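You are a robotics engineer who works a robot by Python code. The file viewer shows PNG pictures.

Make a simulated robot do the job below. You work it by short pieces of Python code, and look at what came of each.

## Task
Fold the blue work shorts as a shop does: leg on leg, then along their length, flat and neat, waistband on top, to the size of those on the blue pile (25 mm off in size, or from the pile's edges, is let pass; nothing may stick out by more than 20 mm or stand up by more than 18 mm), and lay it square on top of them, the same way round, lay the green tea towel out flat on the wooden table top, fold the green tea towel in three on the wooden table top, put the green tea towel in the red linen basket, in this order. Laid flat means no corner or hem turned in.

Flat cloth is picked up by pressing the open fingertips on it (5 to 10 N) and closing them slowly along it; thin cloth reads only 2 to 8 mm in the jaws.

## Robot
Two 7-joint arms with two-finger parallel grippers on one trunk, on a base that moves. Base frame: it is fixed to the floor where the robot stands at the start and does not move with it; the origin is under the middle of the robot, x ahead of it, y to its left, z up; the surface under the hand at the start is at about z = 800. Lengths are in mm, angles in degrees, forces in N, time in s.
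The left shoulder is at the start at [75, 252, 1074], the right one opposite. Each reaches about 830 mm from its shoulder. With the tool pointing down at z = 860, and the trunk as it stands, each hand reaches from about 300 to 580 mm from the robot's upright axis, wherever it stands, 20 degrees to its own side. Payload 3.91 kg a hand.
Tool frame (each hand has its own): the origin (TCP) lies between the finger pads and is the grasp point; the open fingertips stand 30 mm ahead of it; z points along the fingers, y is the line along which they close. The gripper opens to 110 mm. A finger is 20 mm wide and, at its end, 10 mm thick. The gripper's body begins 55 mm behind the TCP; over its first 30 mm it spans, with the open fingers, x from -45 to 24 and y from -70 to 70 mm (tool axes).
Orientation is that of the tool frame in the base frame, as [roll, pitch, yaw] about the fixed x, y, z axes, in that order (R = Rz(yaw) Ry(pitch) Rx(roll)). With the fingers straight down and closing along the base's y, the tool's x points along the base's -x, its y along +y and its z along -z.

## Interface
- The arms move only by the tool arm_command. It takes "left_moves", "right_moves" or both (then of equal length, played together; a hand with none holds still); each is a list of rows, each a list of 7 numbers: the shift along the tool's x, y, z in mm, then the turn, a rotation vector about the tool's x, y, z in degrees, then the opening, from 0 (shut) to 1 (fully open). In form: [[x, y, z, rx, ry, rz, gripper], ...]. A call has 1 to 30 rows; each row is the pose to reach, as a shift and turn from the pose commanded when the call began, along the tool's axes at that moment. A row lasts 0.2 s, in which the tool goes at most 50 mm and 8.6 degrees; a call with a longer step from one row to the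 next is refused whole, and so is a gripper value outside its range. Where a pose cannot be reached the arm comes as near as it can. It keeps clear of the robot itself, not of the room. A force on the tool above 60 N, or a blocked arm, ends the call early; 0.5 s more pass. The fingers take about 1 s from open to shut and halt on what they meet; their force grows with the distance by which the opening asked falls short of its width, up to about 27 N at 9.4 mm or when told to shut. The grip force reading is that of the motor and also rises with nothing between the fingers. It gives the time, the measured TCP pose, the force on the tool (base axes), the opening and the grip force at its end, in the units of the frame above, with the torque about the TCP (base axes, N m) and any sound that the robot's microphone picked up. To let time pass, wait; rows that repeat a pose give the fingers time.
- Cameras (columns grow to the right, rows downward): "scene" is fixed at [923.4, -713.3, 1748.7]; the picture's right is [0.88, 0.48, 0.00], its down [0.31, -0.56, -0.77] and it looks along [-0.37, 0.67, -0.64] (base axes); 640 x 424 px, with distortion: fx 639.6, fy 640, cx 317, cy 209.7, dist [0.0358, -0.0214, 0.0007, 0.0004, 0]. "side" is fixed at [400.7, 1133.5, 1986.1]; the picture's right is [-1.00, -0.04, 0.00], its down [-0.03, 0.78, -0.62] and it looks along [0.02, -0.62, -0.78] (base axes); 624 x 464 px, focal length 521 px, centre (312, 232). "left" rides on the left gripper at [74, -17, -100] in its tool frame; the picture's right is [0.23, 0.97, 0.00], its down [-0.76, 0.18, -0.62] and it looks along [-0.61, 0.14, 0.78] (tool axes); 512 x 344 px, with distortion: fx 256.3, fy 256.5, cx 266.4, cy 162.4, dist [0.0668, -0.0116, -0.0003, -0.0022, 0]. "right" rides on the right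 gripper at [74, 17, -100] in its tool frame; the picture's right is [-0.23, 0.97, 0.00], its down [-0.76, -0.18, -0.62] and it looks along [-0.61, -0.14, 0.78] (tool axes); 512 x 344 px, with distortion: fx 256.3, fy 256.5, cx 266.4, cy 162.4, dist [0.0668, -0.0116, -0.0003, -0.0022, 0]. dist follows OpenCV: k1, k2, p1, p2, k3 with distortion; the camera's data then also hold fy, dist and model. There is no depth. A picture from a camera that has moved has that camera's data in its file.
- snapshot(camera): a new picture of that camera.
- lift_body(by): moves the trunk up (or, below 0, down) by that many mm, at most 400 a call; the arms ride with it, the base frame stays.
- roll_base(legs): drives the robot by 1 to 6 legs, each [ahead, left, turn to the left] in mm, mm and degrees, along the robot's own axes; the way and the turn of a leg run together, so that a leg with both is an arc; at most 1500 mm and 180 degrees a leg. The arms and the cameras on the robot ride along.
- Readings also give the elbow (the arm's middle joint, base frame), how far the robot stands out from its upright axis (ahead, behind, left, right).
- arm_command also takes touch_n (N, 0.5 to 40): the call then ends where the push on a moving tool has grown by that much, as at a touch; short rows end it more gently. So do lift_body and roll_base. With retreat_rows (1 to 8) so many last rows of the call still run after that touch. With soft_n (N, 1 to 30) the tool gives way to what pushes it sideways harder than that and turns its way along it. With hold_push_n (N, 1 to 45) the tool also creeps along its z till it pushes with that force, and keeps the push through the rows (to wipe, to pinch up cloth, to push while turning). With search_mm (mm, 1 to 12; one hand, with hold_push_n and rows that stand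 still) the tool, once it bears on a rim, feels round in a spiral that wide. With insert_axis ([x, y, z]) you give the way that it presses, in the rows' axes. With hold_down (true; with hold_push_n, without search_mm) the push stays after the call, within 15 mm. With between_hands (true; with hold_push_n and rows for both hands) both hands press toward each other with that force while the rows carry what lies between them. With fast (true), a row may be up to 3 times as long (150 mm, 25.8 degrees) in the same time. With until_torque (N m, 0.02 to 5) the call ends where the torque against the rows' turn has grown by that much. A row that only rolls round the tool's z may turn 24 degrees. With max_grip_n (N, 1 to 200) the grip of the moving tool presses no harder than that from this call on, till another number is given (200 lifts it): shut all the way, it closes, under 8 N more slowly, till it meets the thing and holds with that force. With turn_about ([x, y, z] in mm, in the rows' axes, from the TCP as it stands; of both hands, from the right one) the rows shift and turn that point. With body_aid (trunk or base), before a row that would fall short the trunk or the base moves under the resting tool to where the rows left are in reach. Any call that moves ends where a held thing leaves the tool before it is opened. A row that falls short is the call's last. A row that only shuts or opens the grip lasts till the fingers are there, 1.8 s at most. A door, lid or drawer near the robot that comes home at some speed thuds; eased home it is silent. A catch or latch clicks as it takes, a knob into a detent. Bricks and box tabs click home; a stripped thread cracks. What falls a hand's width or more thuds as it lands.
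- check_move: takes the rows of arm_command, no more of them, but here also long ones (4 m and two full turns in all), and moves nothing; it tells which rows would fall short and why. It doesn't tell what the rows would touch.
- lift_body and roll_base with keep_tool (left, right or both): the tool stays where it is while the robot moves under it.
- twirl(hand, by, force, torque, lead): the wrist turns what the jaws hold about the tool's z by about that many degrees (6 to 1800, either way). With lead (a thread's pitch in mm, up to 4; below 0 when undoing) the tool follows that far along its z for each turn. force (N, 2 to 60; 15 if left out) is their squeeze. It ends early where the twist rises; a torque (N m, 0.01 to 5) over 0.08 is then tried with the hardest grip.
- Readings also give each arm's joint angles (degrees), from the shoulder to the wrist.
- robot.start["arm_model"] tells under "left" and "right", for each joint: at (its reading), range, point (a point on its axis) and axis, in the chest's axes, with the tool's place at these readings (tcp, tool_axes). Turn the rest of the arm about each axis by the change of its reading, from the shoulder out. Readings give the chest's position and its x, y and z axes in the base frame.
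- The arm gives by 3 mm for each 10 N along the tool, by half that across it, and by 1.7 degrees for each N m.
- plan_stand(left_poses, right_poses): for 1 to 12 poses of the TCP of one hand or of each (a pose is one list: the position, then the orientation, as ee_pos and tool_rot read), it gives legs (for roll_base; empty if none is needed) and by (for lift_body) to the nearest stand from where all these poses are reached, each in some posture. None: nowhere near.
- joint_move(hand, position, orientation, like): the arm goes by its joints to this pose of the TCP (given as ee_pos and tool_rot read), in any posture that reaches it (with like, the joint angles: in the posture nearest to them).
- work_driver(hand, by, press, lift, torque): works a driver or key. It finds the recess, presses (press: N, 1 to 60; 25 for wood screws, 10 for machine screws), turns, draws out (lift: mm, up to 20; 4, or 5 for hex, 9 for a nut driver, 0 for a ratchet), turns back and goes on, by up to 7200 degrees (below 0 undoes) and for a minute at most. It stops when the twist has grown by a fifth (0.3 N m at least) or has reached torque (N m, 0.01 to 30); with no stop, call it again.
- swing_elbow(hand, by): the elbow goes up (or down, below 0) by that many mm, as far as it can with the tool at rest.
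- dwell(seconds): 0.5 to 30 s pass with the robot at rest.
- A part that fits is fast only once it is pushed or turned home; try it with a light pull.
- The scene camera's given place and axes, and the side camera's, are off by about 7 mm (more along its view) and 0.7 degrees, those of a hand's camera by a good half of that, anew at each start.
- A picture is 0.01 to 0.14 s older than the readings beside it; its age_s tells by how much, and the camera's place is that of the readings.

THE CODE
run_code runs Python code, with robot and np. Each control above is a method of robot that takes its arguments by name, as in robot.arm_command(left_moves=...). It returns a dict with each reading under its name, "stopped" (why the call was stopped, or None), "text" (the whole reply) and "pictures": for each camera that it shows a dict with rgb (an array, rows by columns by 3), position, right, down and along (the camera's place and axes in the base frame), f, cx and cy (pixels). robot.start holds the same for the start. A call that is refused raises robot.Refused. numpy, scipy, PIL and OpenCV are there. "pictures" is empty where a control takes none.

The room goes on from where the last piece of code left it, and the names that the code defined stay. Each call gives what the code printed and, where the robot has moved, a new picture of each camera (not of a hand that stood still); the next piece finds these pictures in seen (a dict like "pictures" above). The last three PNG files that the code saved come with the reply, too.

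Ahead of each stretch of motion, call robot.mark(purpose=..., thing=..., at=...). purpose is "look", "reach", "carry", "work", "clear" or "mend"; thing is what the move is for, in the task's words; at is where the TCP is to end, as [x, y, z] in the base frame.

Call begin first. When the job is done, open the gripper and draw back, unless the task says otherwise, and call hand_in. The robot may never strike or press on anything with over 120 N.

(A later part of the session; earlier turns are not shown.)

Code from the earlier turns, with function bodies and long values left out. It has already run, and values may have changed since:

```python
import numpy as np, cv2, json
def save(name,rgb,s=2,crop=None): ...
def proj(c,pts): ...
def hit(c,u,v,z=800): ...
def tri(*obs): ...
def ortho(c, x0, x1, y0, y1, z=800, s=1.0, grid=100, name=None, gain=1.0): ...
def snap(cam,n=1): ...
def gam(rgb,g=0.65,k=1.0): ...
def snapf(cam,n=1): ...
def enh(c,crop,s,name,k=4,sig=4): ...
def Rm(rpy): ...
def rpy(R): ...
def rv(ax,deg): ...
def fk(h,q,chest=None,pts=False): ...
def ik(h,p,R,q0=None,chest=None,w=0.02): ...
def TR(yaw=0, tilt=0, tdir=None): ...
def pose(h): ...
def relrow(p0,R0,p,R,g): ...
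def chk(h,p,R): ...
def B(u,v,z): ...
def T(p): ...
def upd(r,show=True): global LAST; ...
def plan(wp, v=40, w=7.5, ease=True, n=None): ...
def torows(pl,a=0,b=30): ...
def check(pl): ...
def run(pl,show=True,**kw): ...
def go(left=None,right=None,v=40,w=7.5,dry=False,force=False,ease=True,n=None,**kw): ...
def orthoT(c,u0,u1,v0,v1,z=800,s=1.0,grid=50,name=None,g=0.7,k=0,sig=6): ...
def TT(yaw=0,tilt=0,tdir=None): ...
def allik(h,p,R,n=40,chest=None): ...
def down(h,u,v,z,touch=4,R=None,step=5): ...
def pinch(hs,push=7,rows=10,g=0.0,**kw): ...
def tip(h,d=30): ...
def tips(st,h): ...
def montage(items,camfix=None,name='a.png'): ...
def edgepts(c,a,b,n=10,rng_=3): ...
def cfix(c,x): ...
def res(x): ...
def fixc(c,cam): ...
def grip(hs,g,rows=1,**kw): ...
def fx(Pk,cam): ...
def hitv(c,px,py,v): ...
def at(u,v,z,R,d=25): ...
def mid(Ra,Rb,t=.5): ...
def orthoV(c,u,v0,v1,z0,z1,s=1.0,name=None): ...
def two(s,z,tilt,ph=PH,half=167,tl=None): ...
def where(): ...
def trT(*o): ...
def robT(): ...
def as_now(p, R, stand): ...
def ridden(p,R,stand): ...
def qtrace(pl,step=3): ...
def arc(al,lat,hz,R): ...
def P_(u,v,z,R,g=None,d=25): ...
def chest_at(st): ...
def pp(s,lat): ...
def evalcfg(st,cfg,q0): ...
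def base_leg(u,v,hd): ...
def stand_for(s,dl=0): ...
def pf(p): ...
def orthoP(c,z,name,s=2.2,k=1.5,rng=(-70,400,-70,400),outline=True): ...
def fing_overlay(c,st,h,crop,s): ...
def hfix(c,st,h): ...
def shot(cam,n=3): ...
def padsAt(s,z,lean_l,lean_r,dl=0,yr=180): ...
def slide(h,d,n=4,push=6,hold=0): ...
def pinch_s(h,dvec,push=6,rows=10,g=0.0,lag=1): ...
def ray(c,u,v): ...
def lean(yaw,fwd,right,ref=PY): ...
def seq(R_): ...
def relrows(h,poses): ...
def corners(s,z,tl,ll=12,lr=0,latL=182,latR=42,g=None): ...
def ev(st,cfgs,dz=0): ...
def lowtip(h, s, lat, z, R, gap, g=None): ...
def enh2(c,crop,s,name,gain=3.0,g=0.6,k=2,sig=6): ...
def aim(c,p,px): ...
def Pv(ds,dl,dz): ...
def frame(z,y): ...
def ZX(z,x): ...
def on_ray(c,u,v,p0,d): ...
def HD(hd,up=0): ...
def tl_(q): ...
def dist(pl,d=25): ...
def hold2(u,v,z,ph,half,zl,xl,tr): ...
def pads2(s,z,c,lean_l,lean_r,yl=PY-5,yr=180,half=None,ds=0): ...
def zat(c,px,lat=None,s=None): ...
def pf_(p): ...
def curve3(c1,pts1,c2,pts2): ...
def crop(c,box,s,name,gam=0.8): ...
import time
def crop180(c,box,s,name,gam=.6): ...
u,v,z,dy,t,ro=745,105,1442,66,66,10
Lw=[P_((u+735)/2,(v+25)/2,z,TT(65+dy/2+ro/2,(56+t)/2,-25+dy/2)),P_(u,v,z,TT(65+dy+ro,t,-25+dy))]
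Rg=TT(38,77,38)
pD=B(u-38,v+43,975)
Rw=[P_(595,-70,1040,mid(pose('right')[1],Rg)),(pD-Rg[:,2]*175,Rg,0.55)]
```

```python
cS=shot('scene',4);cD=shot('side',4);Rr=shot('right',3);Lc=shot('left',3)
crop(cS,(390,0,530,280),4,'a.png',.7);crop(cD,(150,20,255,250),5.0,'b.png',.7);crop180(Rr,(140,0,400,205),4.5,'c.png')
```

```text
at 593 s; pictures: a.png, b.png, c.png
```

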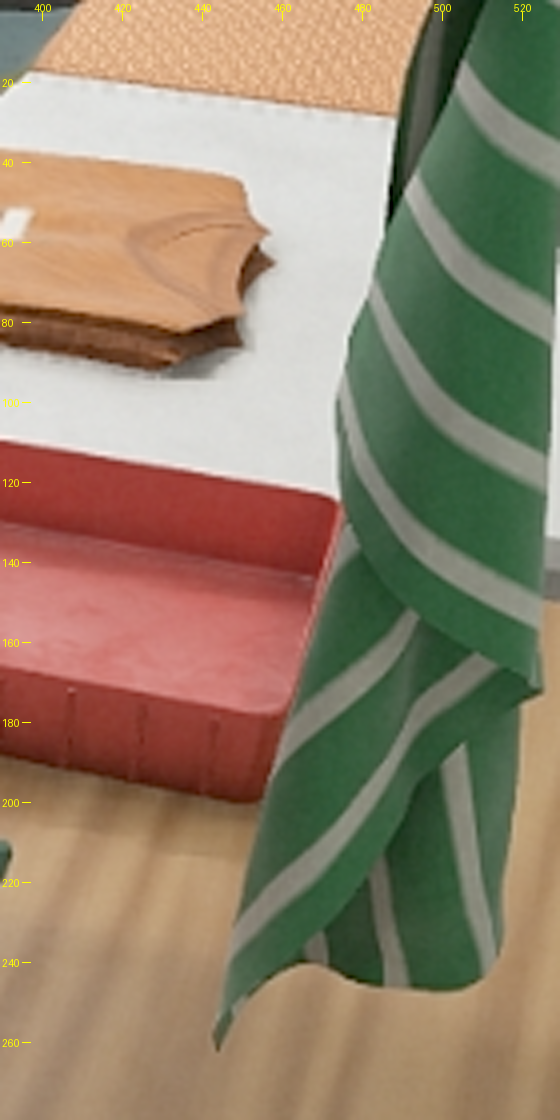

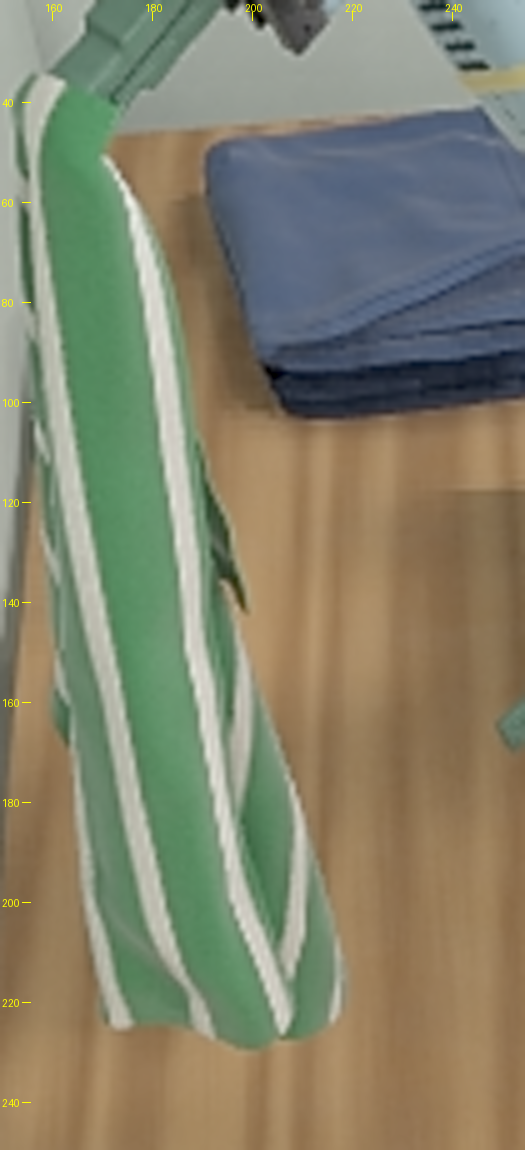

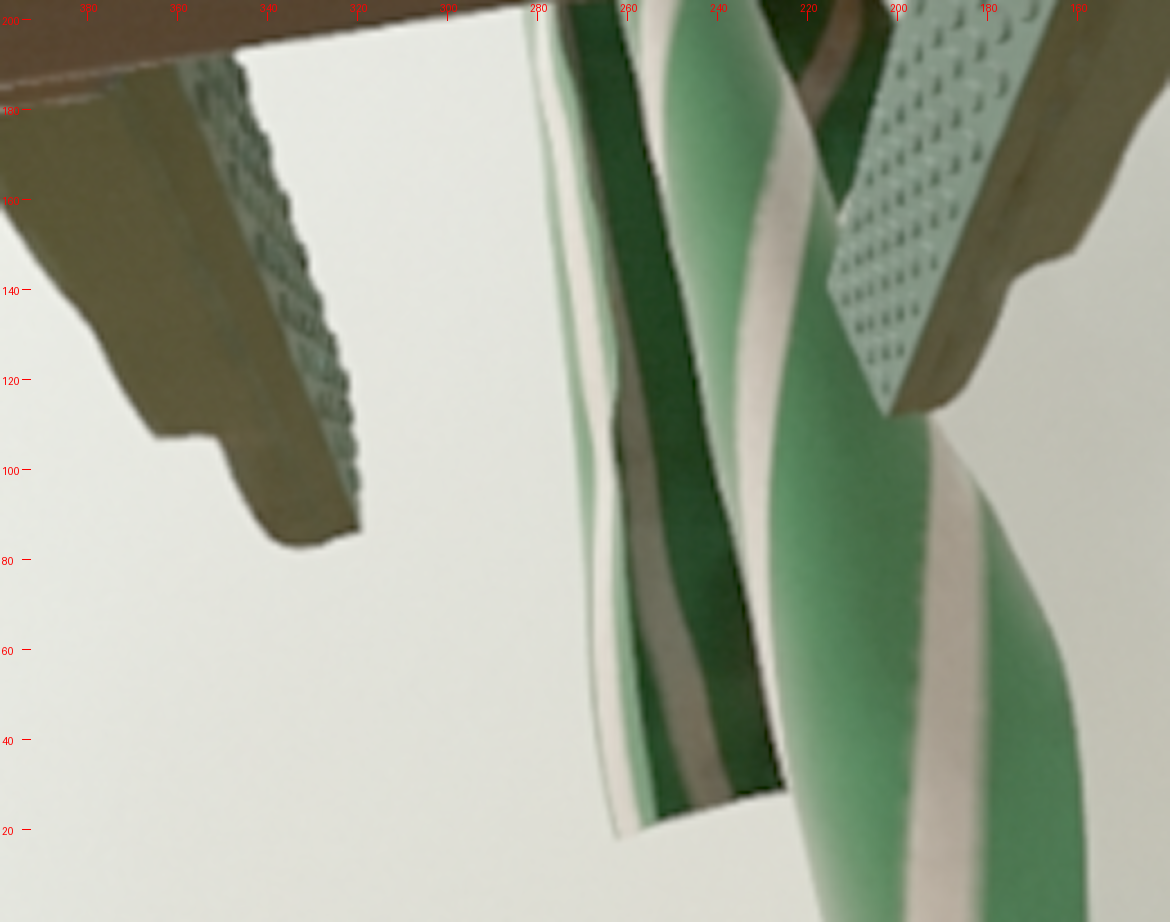

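```python
time.sleep(1)
cS=shot('scene',4);cD=shot('side',6);Rr=shot('right',4)
crop(cD,(165,165,230,240),14,'b.png',.8);crop180(Rr,(190,0,310,130),8,'c.png')
tp=tip('left');print(T(tp))
for a in [(206,226),(207,225),(208,223),(209,221)]: print(a,trT((cD,*a),(Rr,253.5,22)))
print('left sil',trT((cD,200,229.5),(Rr,262,18)))
print('C',[trT((cS,443.5,262),(cD,*a)) for a in [(217,224),(213,226),(210,227)]])
```

```text
[ 749.40064218  107.28490252 1438.8570901 ]
(206, 226) (array([746.2, 168.5, 950.7]), [1.7, 1.7])
(207, 225) (array([743.3, 166.3, 951.2]), [1.4, 1.4])
(208, 223) (array([739.8, 162.7, 952.3]), [0.1, 0.1])
(209, 221) (array([736.3, 159. , 953.5]), [1.5, 1.5])
left sil (array([758.3, 184.2, 951. ]), [3.4, 3.4])
C [(array([724.1,  96.2, 867.8]), [3.6, 3.6]), (array([729.7,  99.6, 865.6]), [9.4, 9.4]), (array([733.8, 101.2, 864.8]), [13.6, 13.6])]
at 593 s; pictures: b.png, c.png
```

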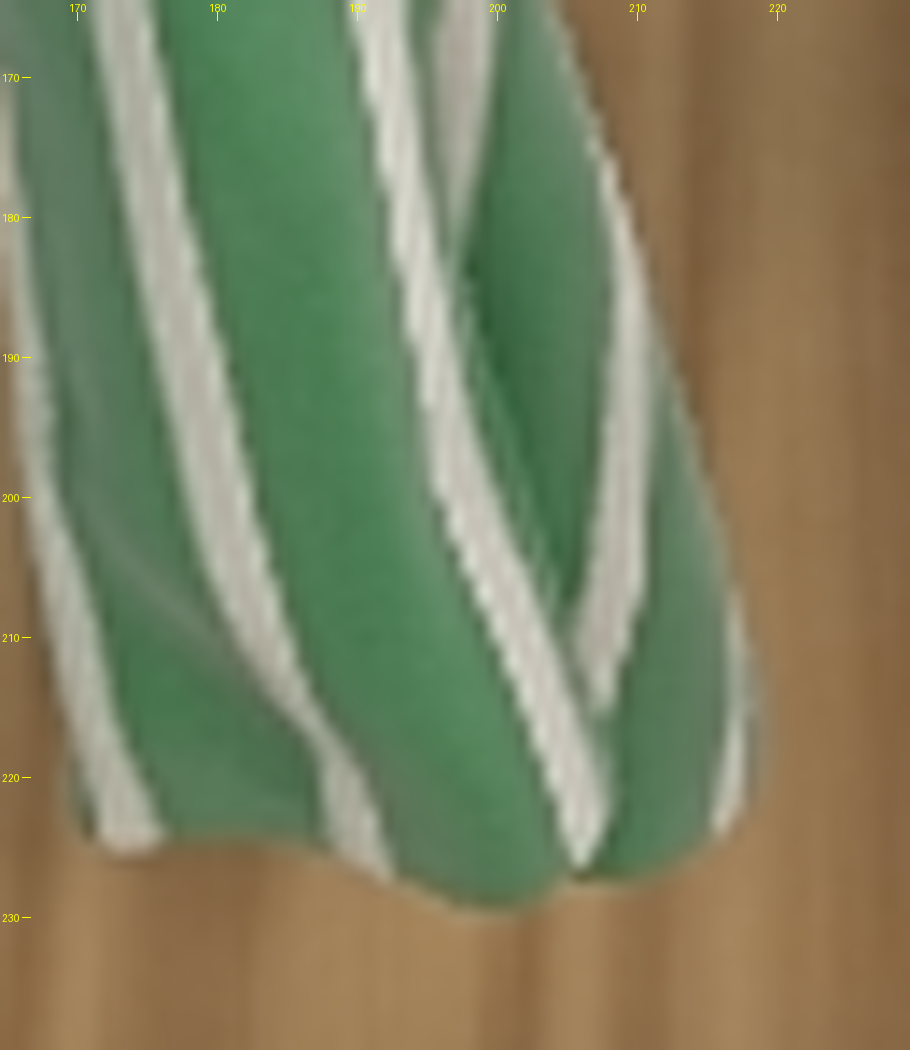

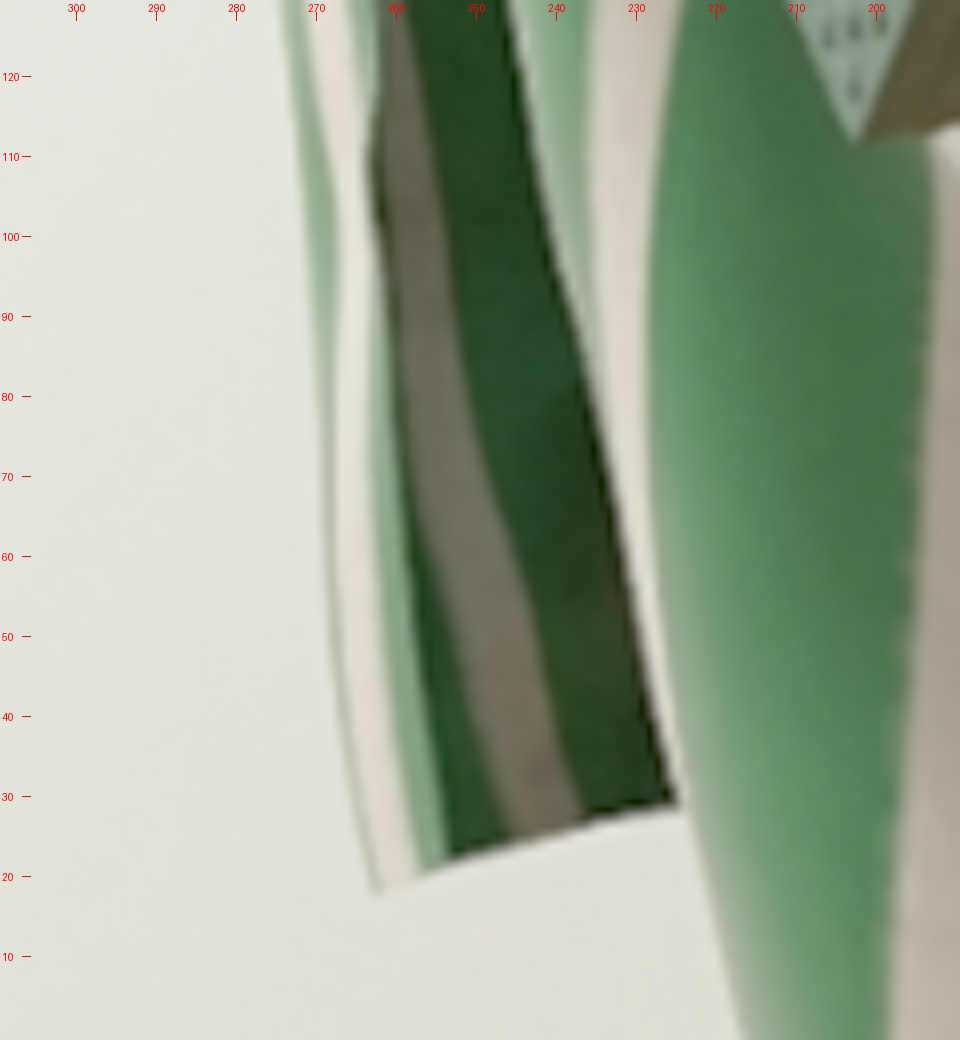

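```python
pD=B(739,161,952);Rg=TT(33,79,33)
pg=pD-Rg[:,0]*18+Rg[:,1]*6-Rg[:,2]*2
print(T(pg),T(Rg[:,1]),T(Rg[:,0]))
pl=go(right=[(pg-Rg[:,2]*62,Rg,0.39),(pg,Rg,.39)],dry=True);qtrace(pl,100)
robot.mark(purpose='reach',thing='green tea towel',at=pg.tolist())
go(right=[(pg-Rg[:,2]*62,Rg,0.39)],v=25)
cD=shot('side',3);Rr=shot('right',3)
crop(cD,(165,165,260,250),10,'b.png',.8);crop180(Rr,(170,0,350,170),6,'c.png')
print(proj(Rr,np.array([pD,pg,pg+Rg[:,2]*30])).round(0))
```

```text
[736.96610813 166.83335493 970.05090729] [-5.44639035e-01  8.38670568e-01 -4.61852522e-17] [-0.16002589 -0.10392203 -0.98162718]
rows 7 CHECK: every row is in reach
r 0 [103.   3. -80. 118.   5. -78.  71.] 0.0 0.0 elb [ 512. -350.  976.]
r 6 [105. -18. -81.  63.  -1. -48.  73.] 0.0 0.0 elb [ 490. -229.  992.]
t=594.9 stop=None
  l uvz=[ 728.5   89.3 1451.2] rot=[-114.2, -9.1, -35.7] F=[-0.4, 1.1, -1.7] gap=1.9 gf=26.9 q=[152, -10, -19, 36, -24, -108, 130]
  r uvz=[686.2 133.4 982.7] rot=[-179.1, 79.2, -136.5] F=[-1.0, 0.0, 0.0] gap=43.4 gf=0.1 q=[103, -10, -81, 83, -2, -60, 73]
   right joints allow a turn about the tool's z of: [70.0, -80.0]
[[246.  62.]
 [263.  90.]
 [263.  73.]]
at 595 s; pictures: scene, right, side, b.png, c.png
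```

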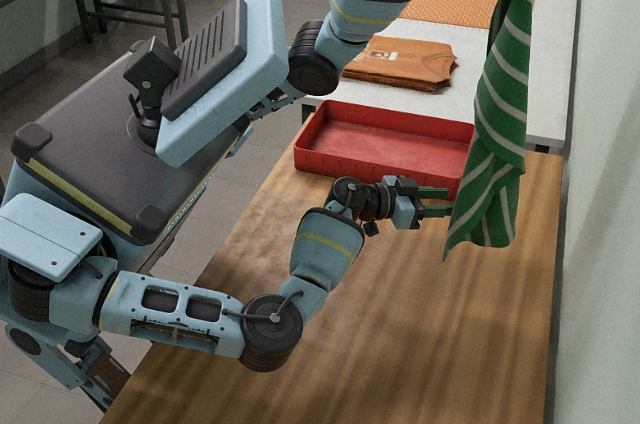

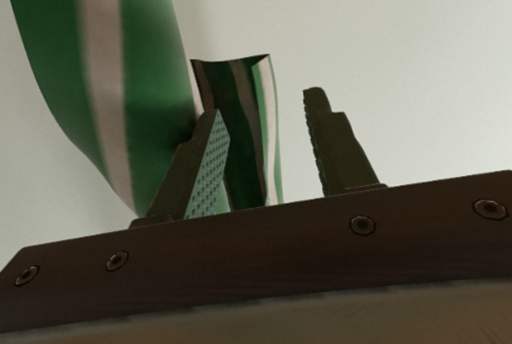

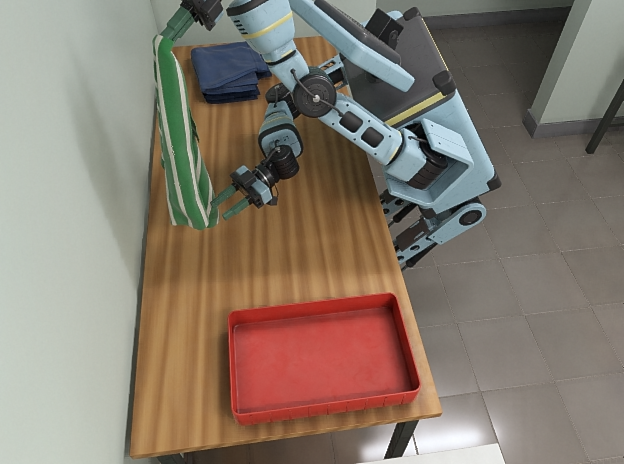

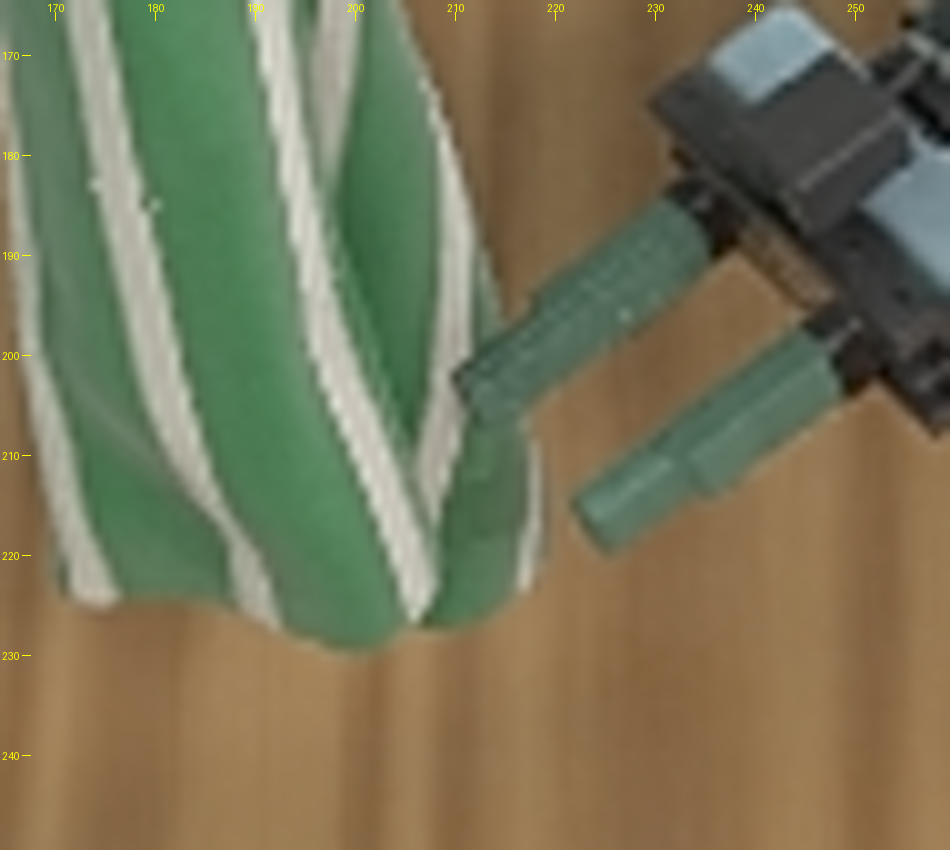

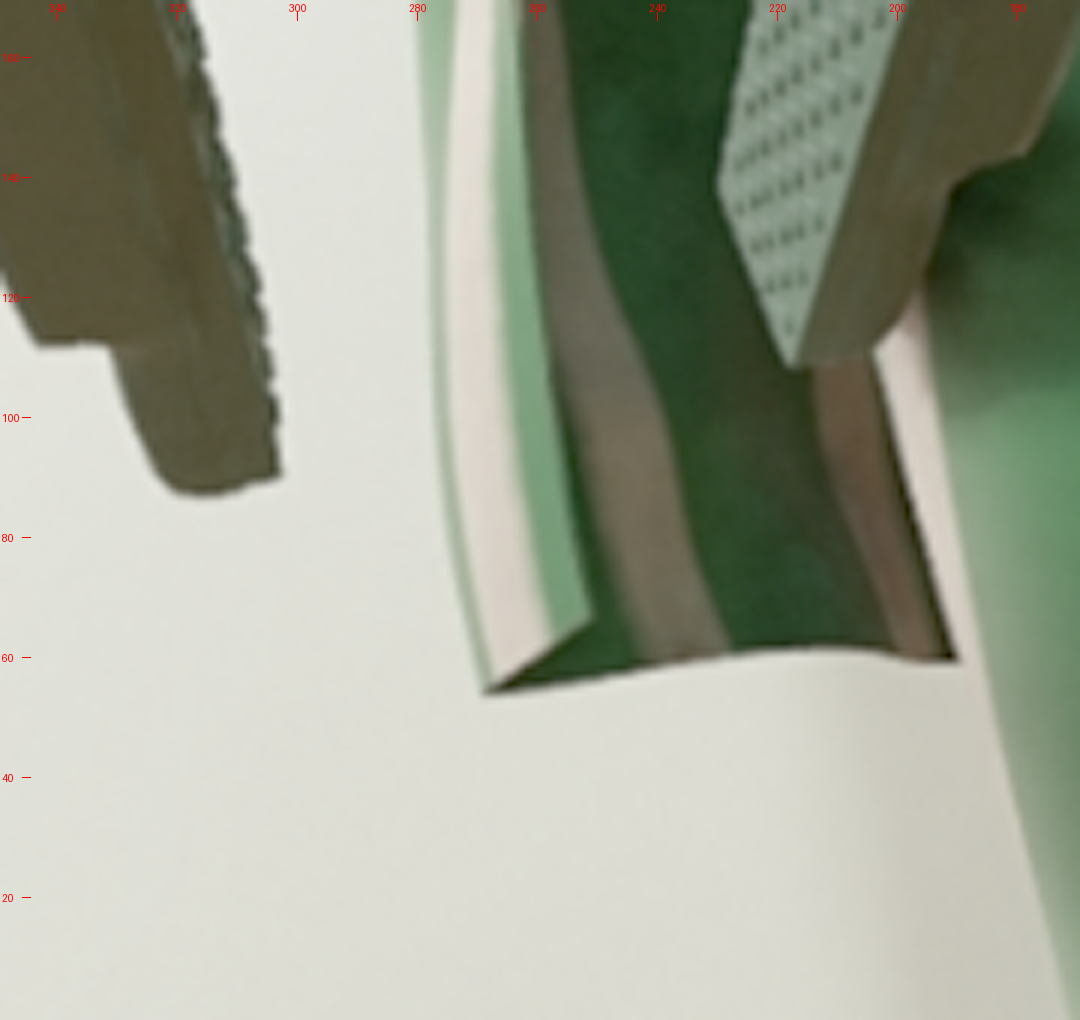

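```python
print([trT((cD,*a),(Rr,251,67)) for a in [(208,223),(208.5,222),(209,221)]],trT((cD,200,229.5),(Rr,268.5,54.5)))
pD=B(*trT((cD,208.5,222),(Rr,251,67))[0])
pg=pD-Rg[:,0]*17+Rg[:,1]*6-Rg[:,2]*2;print(T(pg))
go(right=[(pg,Rg,.35)],v=16)
cD=shot('side',2);Rr=shot('right',3)
crop(cD,(165,165,260,250),10,'b.png',.8);crop180(Rr,(170,30,350,200),6,'c.png')
print(proj(Rr,np.array([pD,pg,pg+Rg[:,2]*30])).round(0))
```

```text
[(array([739.7, 164.1, 955. ]), [0.6, 0.6]), (array([738. , 162.5, 955.4]), [0.4, 0.4]), (array([736.3, 160.9, 955.8]), [1.3, 1.3])] (array([758.6, 186.4, 954.8]), [2.3, 2.3])
[735.80608224 168.2294329  972.46928011]
t=596.5 stop=None
  l uvz=[ 728.5   89.3 1451.2] rot=[-114.2, -9.1, -35.7] F=[-0.4, 1.1, -1.7] gap=1.9 gf=26.8 q=[152, -10, -19, 37, -24, -108, 130]
  r uvz=[734.2 167.2 972.2] rot=[179.8, 78.7, -137.5] F=[-1.0, 0.0, 0.2] gap=40.3 gf=0.1 q=[104, -18, -80, 63, -1, -48, 72]
   right joints allow a turn about the tool's z of: [0.0, -10.0]
[[240. 114.]
 [262. 145.]
 [263. 114.]]
at 597 s; pictures: scene, right, side, b.png, c.png
```

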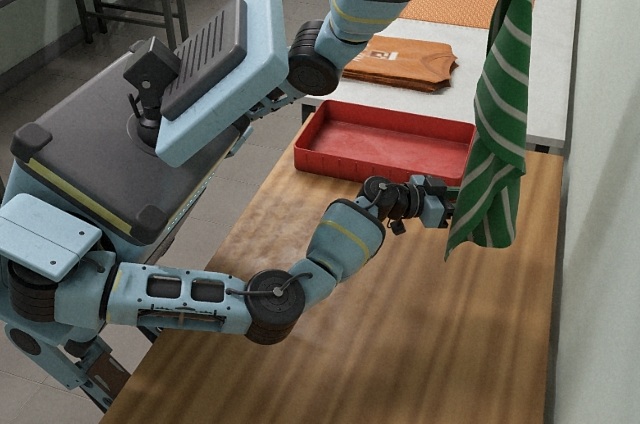

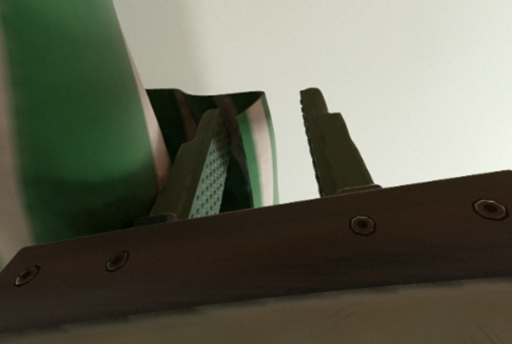

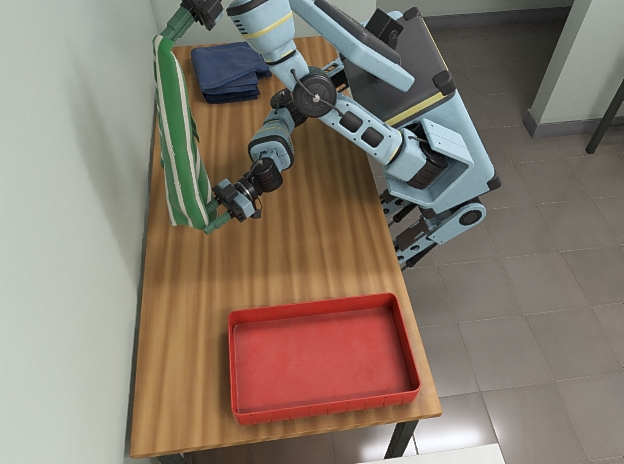

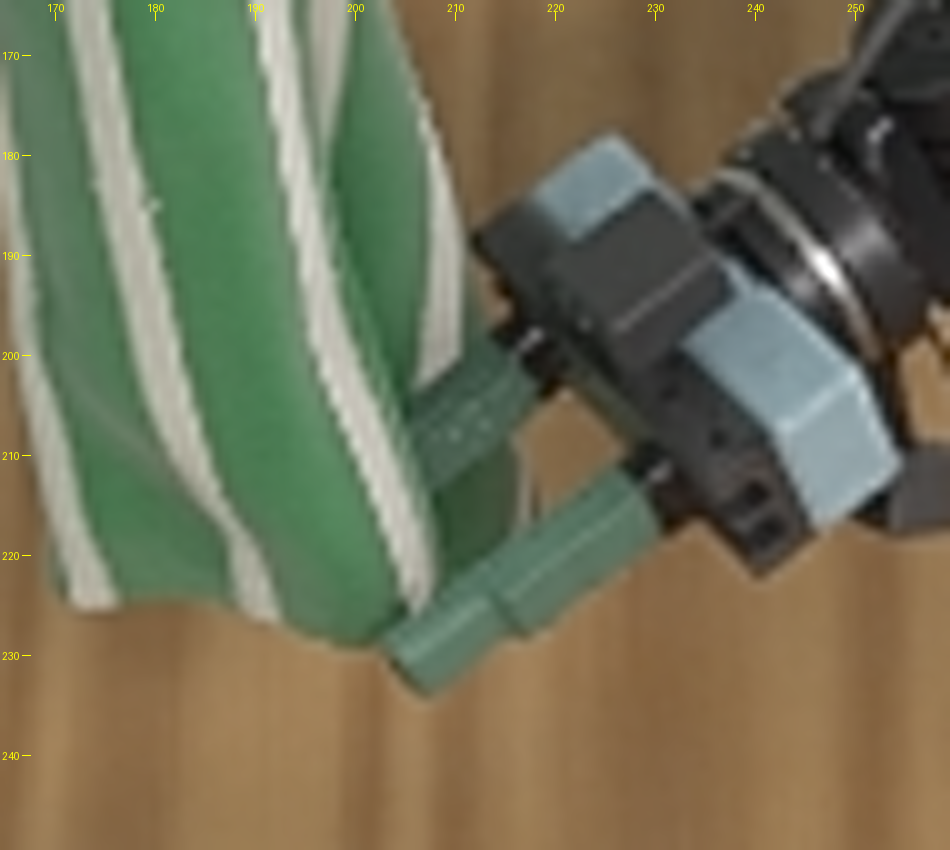

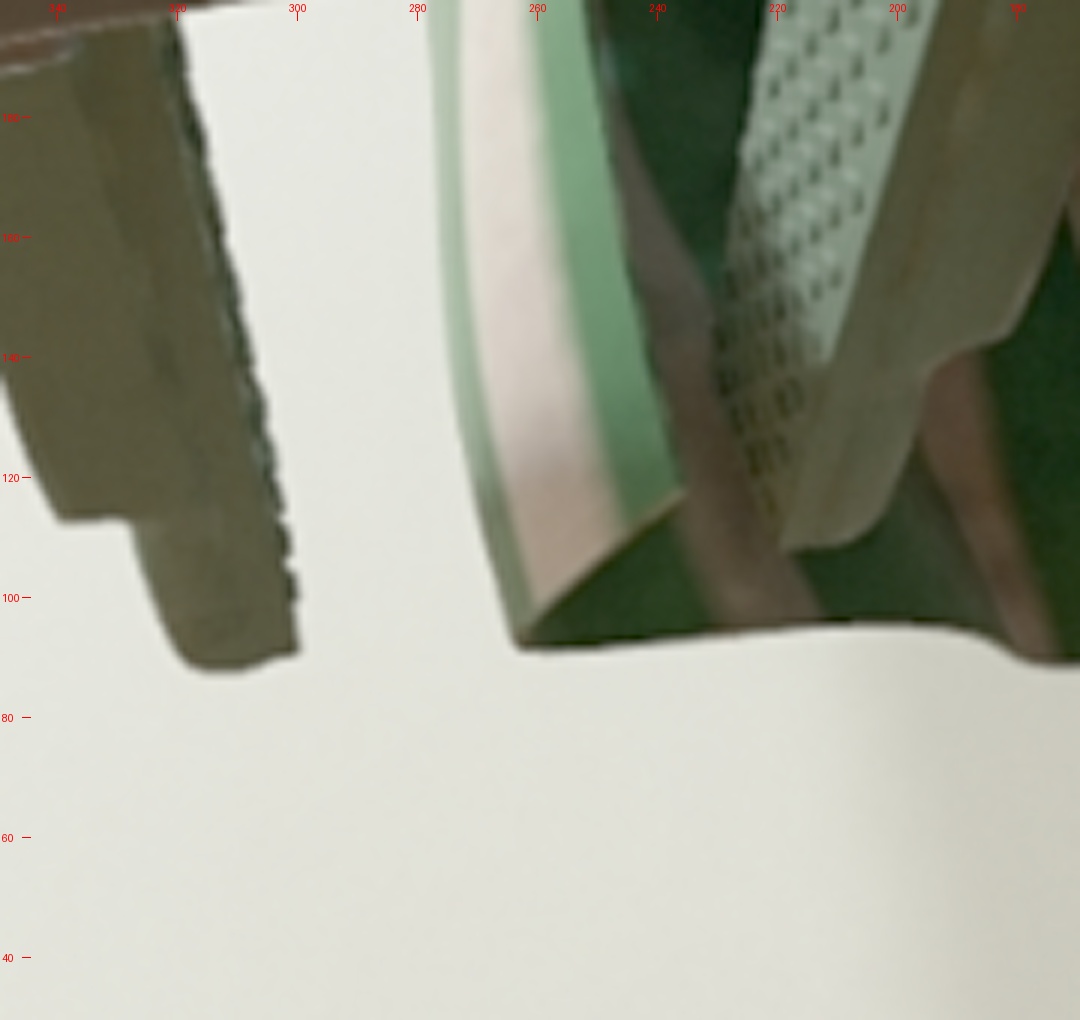

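```python
robot.mark(purpose='work',thing='green tea towel',at=pose('right')[0].tolist())
grip('right',0,rows=1)
Rr=shot('right',3);crop180(Rr,(170,30,350,200),6,'c.png')
print(T(tip('left',25)),T(tip('right',25)),np.linalg.norm(tip('left',25)-tip('right',25)))
```

```text
t=597.4 stop=None
  l uvz=[ 728.5   89.3 1451.2] rot=[-114.2, -9.1, -35.7] F=[-0.4, 1.1, -1.8] gap=1.9 gf=27.0 q=[152, -10, -19, 37, -24, -108, 130]
  r uvz=[734.1 167.1 971.9] rot=[179.8, 78.7, -137.4] F=[-0.8, 0.1, 0.0] gap=1.9 gf=26.8 q=[104, -18, -80, 63, -1, -48, 72]
   right joints allow a turn about the tool's z of: [0.0, -10.0]
[ 745.84149279  104.19539244 1441.08090842] [754.58659192 180.49867601 967.00137624] 480.2604196402363
at 598 s; pictures: scene, right, side, c.png
```

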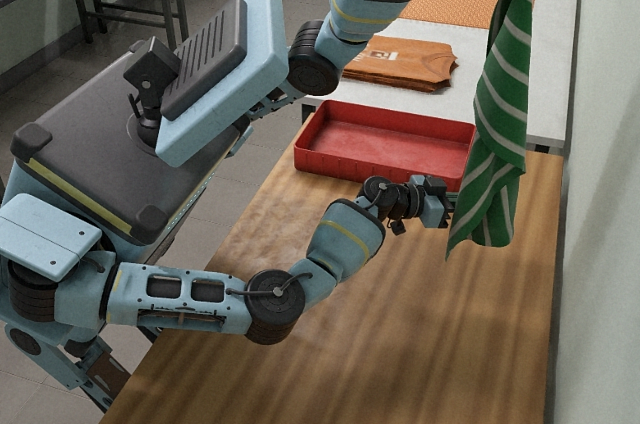

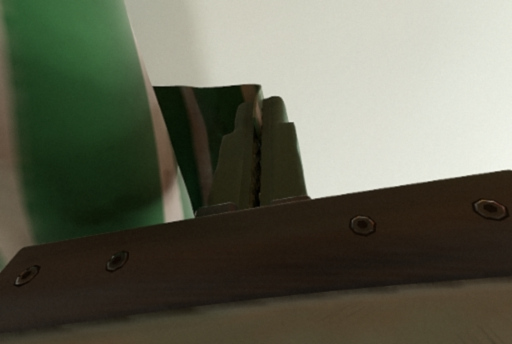

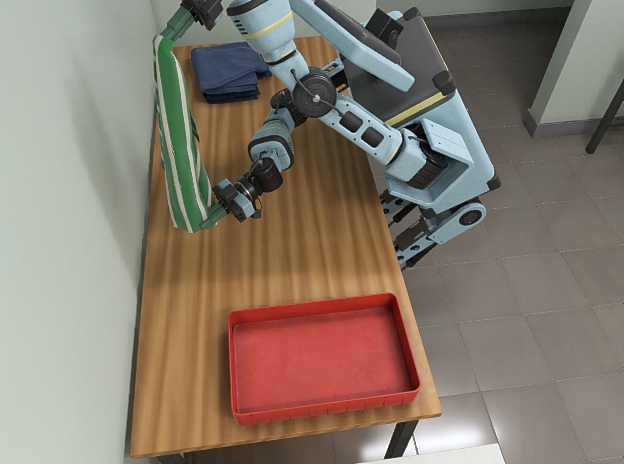

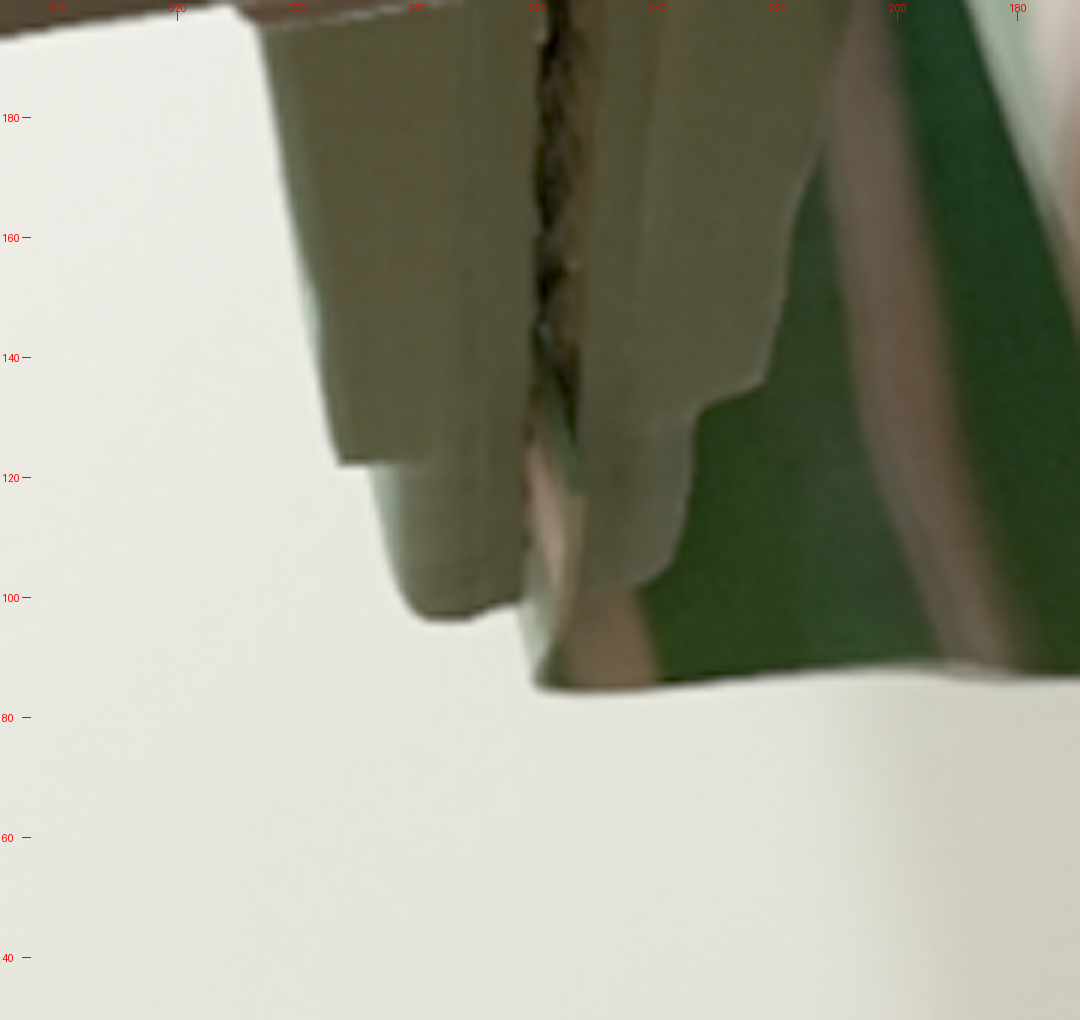

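```python
RL=TT(50,60,-40);RR=TT(90,62,0);L0=pose('left')[1];R0=pose('right')[1]
Lw=[P_(750,135,1432,mid(L0,RL,.15)),P_(765,152,1385,mid(L0,RL,.5)),P_(795,146,1265,mid(L0,RL,.88)),P_(815,137,1172,RL)]
Rw=[P_(665,105,1010,mid(R0,RR,.08)),P_(665,-85,1120,mid(R0,RR,.45)),P_(750,-270,1170,mid(R0,RR,.85)),P_(815,-333,1172,RR)]
pl=go(left=Lw,right=Rw,v=28,w=6,dry=True);qtrace(pl,5);print(dist(pl))
```

```text
rows 25 CHECK: every row is in reach
l 0 [ 152.  -10.  -19.   38.  -24. -108.  130.] 0.0 0.0 elb [ 462.   78. 1267.]
l 5 [ 143.   -3.  -14.   58.  -16. -110.  116.] 0.0 0.0 elb [ 492.  119. 1228.]
l 10 [ 136.    1.   -6.   70.   -4. -110.  102.] 0.0 0.0 elb [ 509.  148. 1192.]
l 15 [ 128.    4.    3.   77.   12. -111.   87.] 0.0 0.0 elb [ 522.  167. 1145.]
l 20 [ 116.    5.   11.   79.   27. -111.   71.] 0.0 0.0 elb [ 528.  179. 1078.]
l 24 [ 107.    5.   14.   80.   33. -108.   62.] 0.0 0.0 elb [ 523.  179. 1021.]
r 0 [104. -17. -80.  67.  -1. -50.  71.] 0.0 0.0 elb [ 491. -236.  988.]
r 5 [108.  -2. -79. 102.   9. -75.  63.] 0.0 0.0 elb [ 518. -316. 1007.]
r 10 [121.  13. -73. 116.  33. -85.  43.] 0.0 0.0 elb [ 524. -408. 1087.]
r 15 [131.  30. -69. 118.  51. -86.  16.] 0.0 0.0 elb [ 489. -502. 1139.]
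r 20 [136.  41. -73. 107.  55. -81. -18.] 0.0 0.0 elb [ 453. -555. 1152.]
r 24 [136.  41. -76.  96.  53. -75. -35.] 0.0 0.0 elb [ 451. -558. 1152.]
[477, 469, 459, 449, 438, 425, 412, 400, 389, 379, 373, 369, 369, 372, 376, 381, 388, 398, 408, 421, 434, 446, 458, 466, 470]
at 599 s; pictures: scene, side
```

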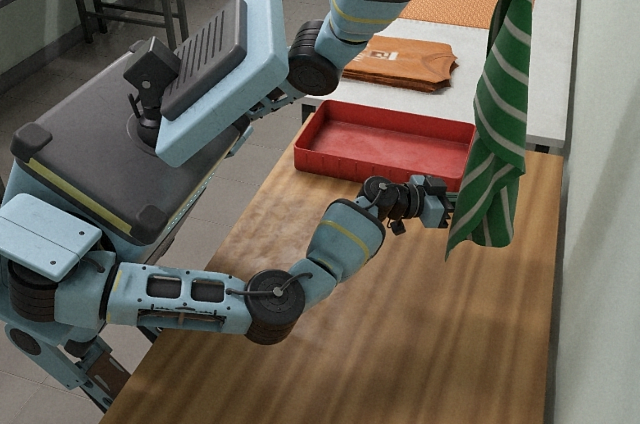

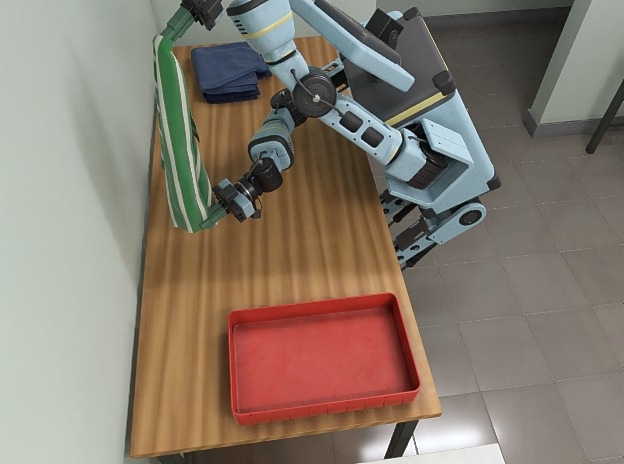

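```python
robot.mark(purpose='work',thing='green tea towel',at=Rw[-1][0].tolist())
go(left=Lw,right=Rw,v=28,w=6);where()
time.sleep(1.5)
cS=shot('scene',2);cD=shot('side',2)
crop(cS,(380,100,640,424),3,'a.png',.7);crop(cD,(130,0,330,260),4,'b.png',.7)
```

```text
t=604.1 stop=None
  l uvz=[ 798.2  149.1 1183.8] rot=[-119.5, -0.4, -120.7] F=[0.5, -3.9, -2.4] gap=1.9 gf=26.6 q=[107, 4, 15, 80, 33, -109, 61]
  r uvz=[ 793.4 -331.7 1182.9] rot=[-117.8, 0.2, -80.0] F=[-0.9, 4.9, 0.2] gap=1.9 gf=27.0 q=[137, 42, -78, 96, 54, -74, -34]
   left joints allow a turn about the tool's z of: [250.0, -140.0] | right joints allow a turn about the tool's z of: [270.0, -150.0]
robot uv [ 122. -107.] hd -0.3 chest [ 178. -107. 1087.] elbows [ 524.  174. 1020.] [ 449. -560. 1156.] [-341.0, 173.0]
at 606 s; pictures: scene, right, left, side, a.png, b.png
```

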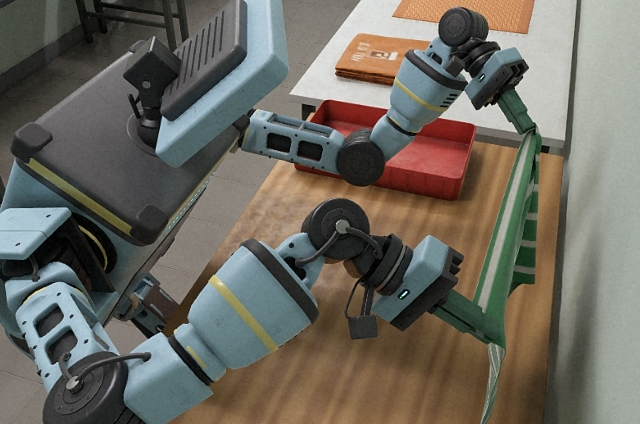

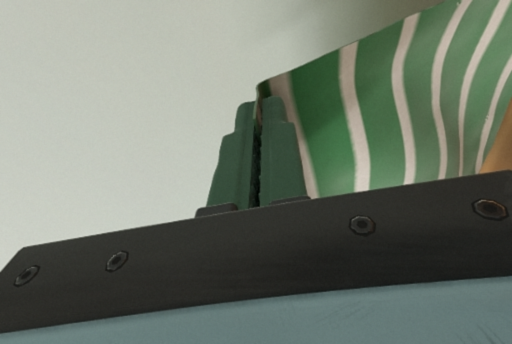

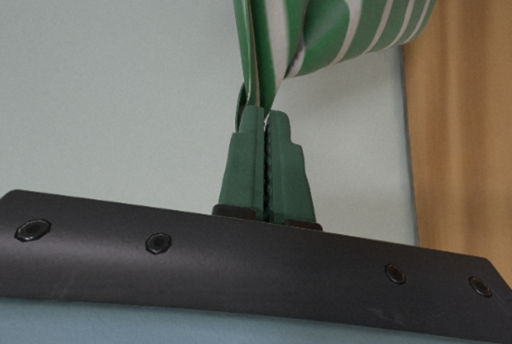

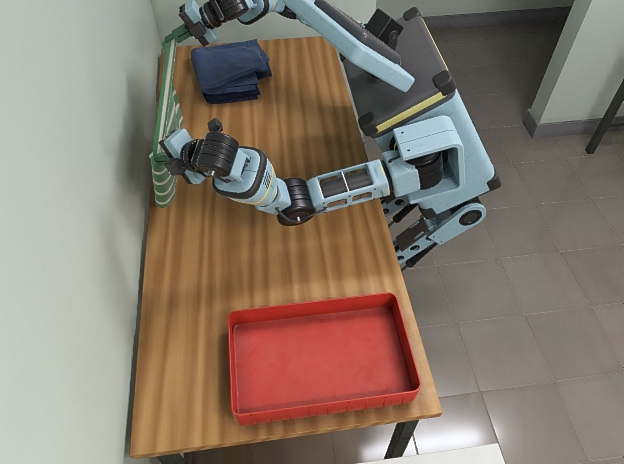

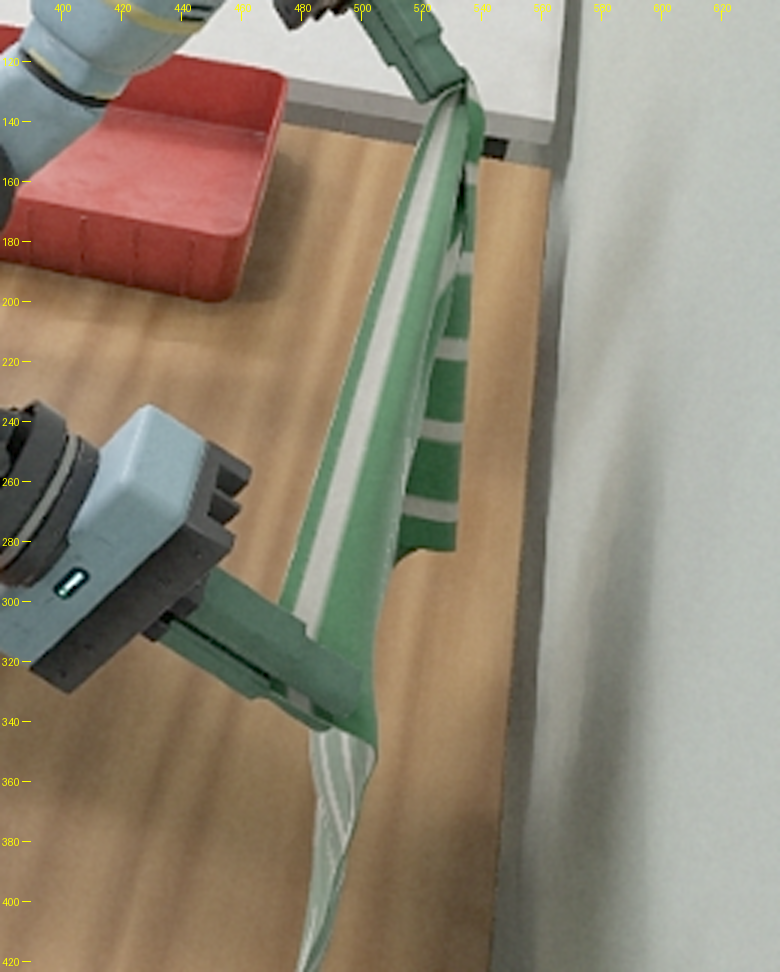

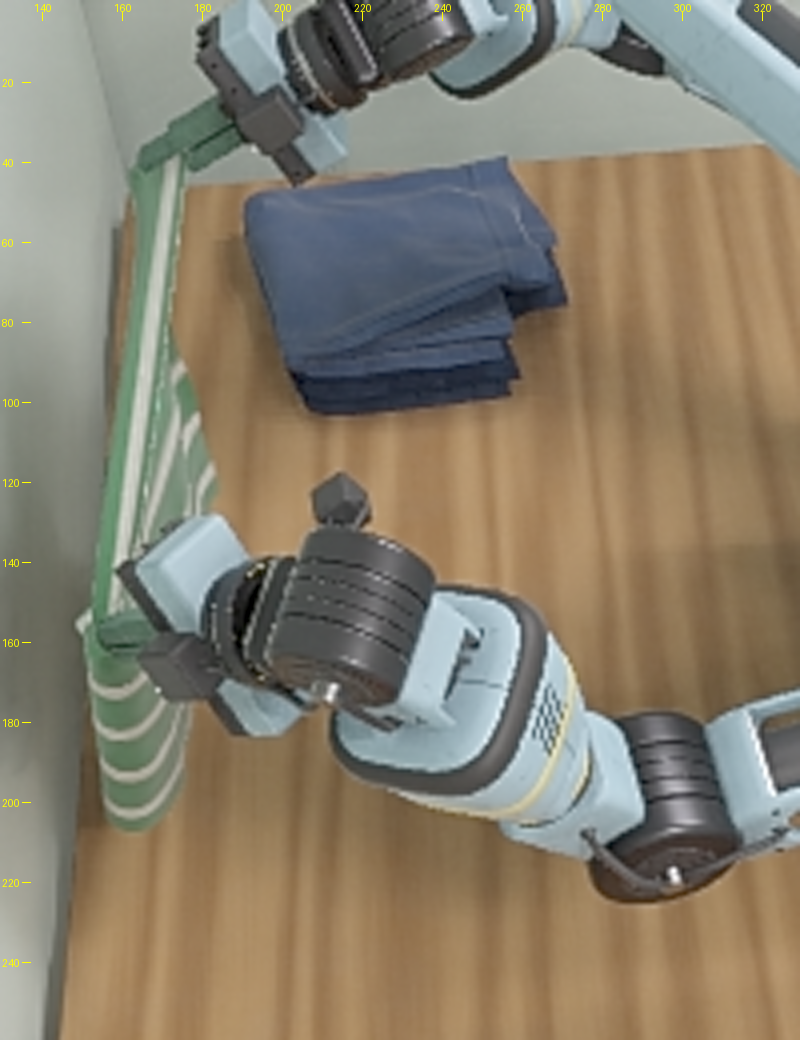

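```python
cS=shot('scene',6);cD=shot('side',6);Lc=shot('left',5)
crop(cS,(495,105,560,200),11,'a.png',.7);crop(cD,(142,130,195,215),12,'b.png',.7);crop(Lc,(210,0,450,160),5,'c.png',.6)
for a in [(153,195),(155,201),(157,204),(152,188)]: print(a,trT((cS,531,283),(cD,*a)))
print(T(tip('left')),T(tip('right')))
```

```text
(153, 195) (array([885.1,  25.3, 931.8]), [5.0, 5.0])
(155, 201) (array([884.1,  37.2, 920.3]), [2.7, 2.7])
(157, 204) (array([882.4,  43. , 914.3]), [0.2, 0.2])
(152, 188) (array([884.5,  11.5, 944.8]), [5.9, 5.9])
[ 818.05752689  132.13578165 1169.0276532 ] [ 819.88874944 -331.52594357 1168.90848603]
at 607 s; pictures: a.png, b.png, c.png
```

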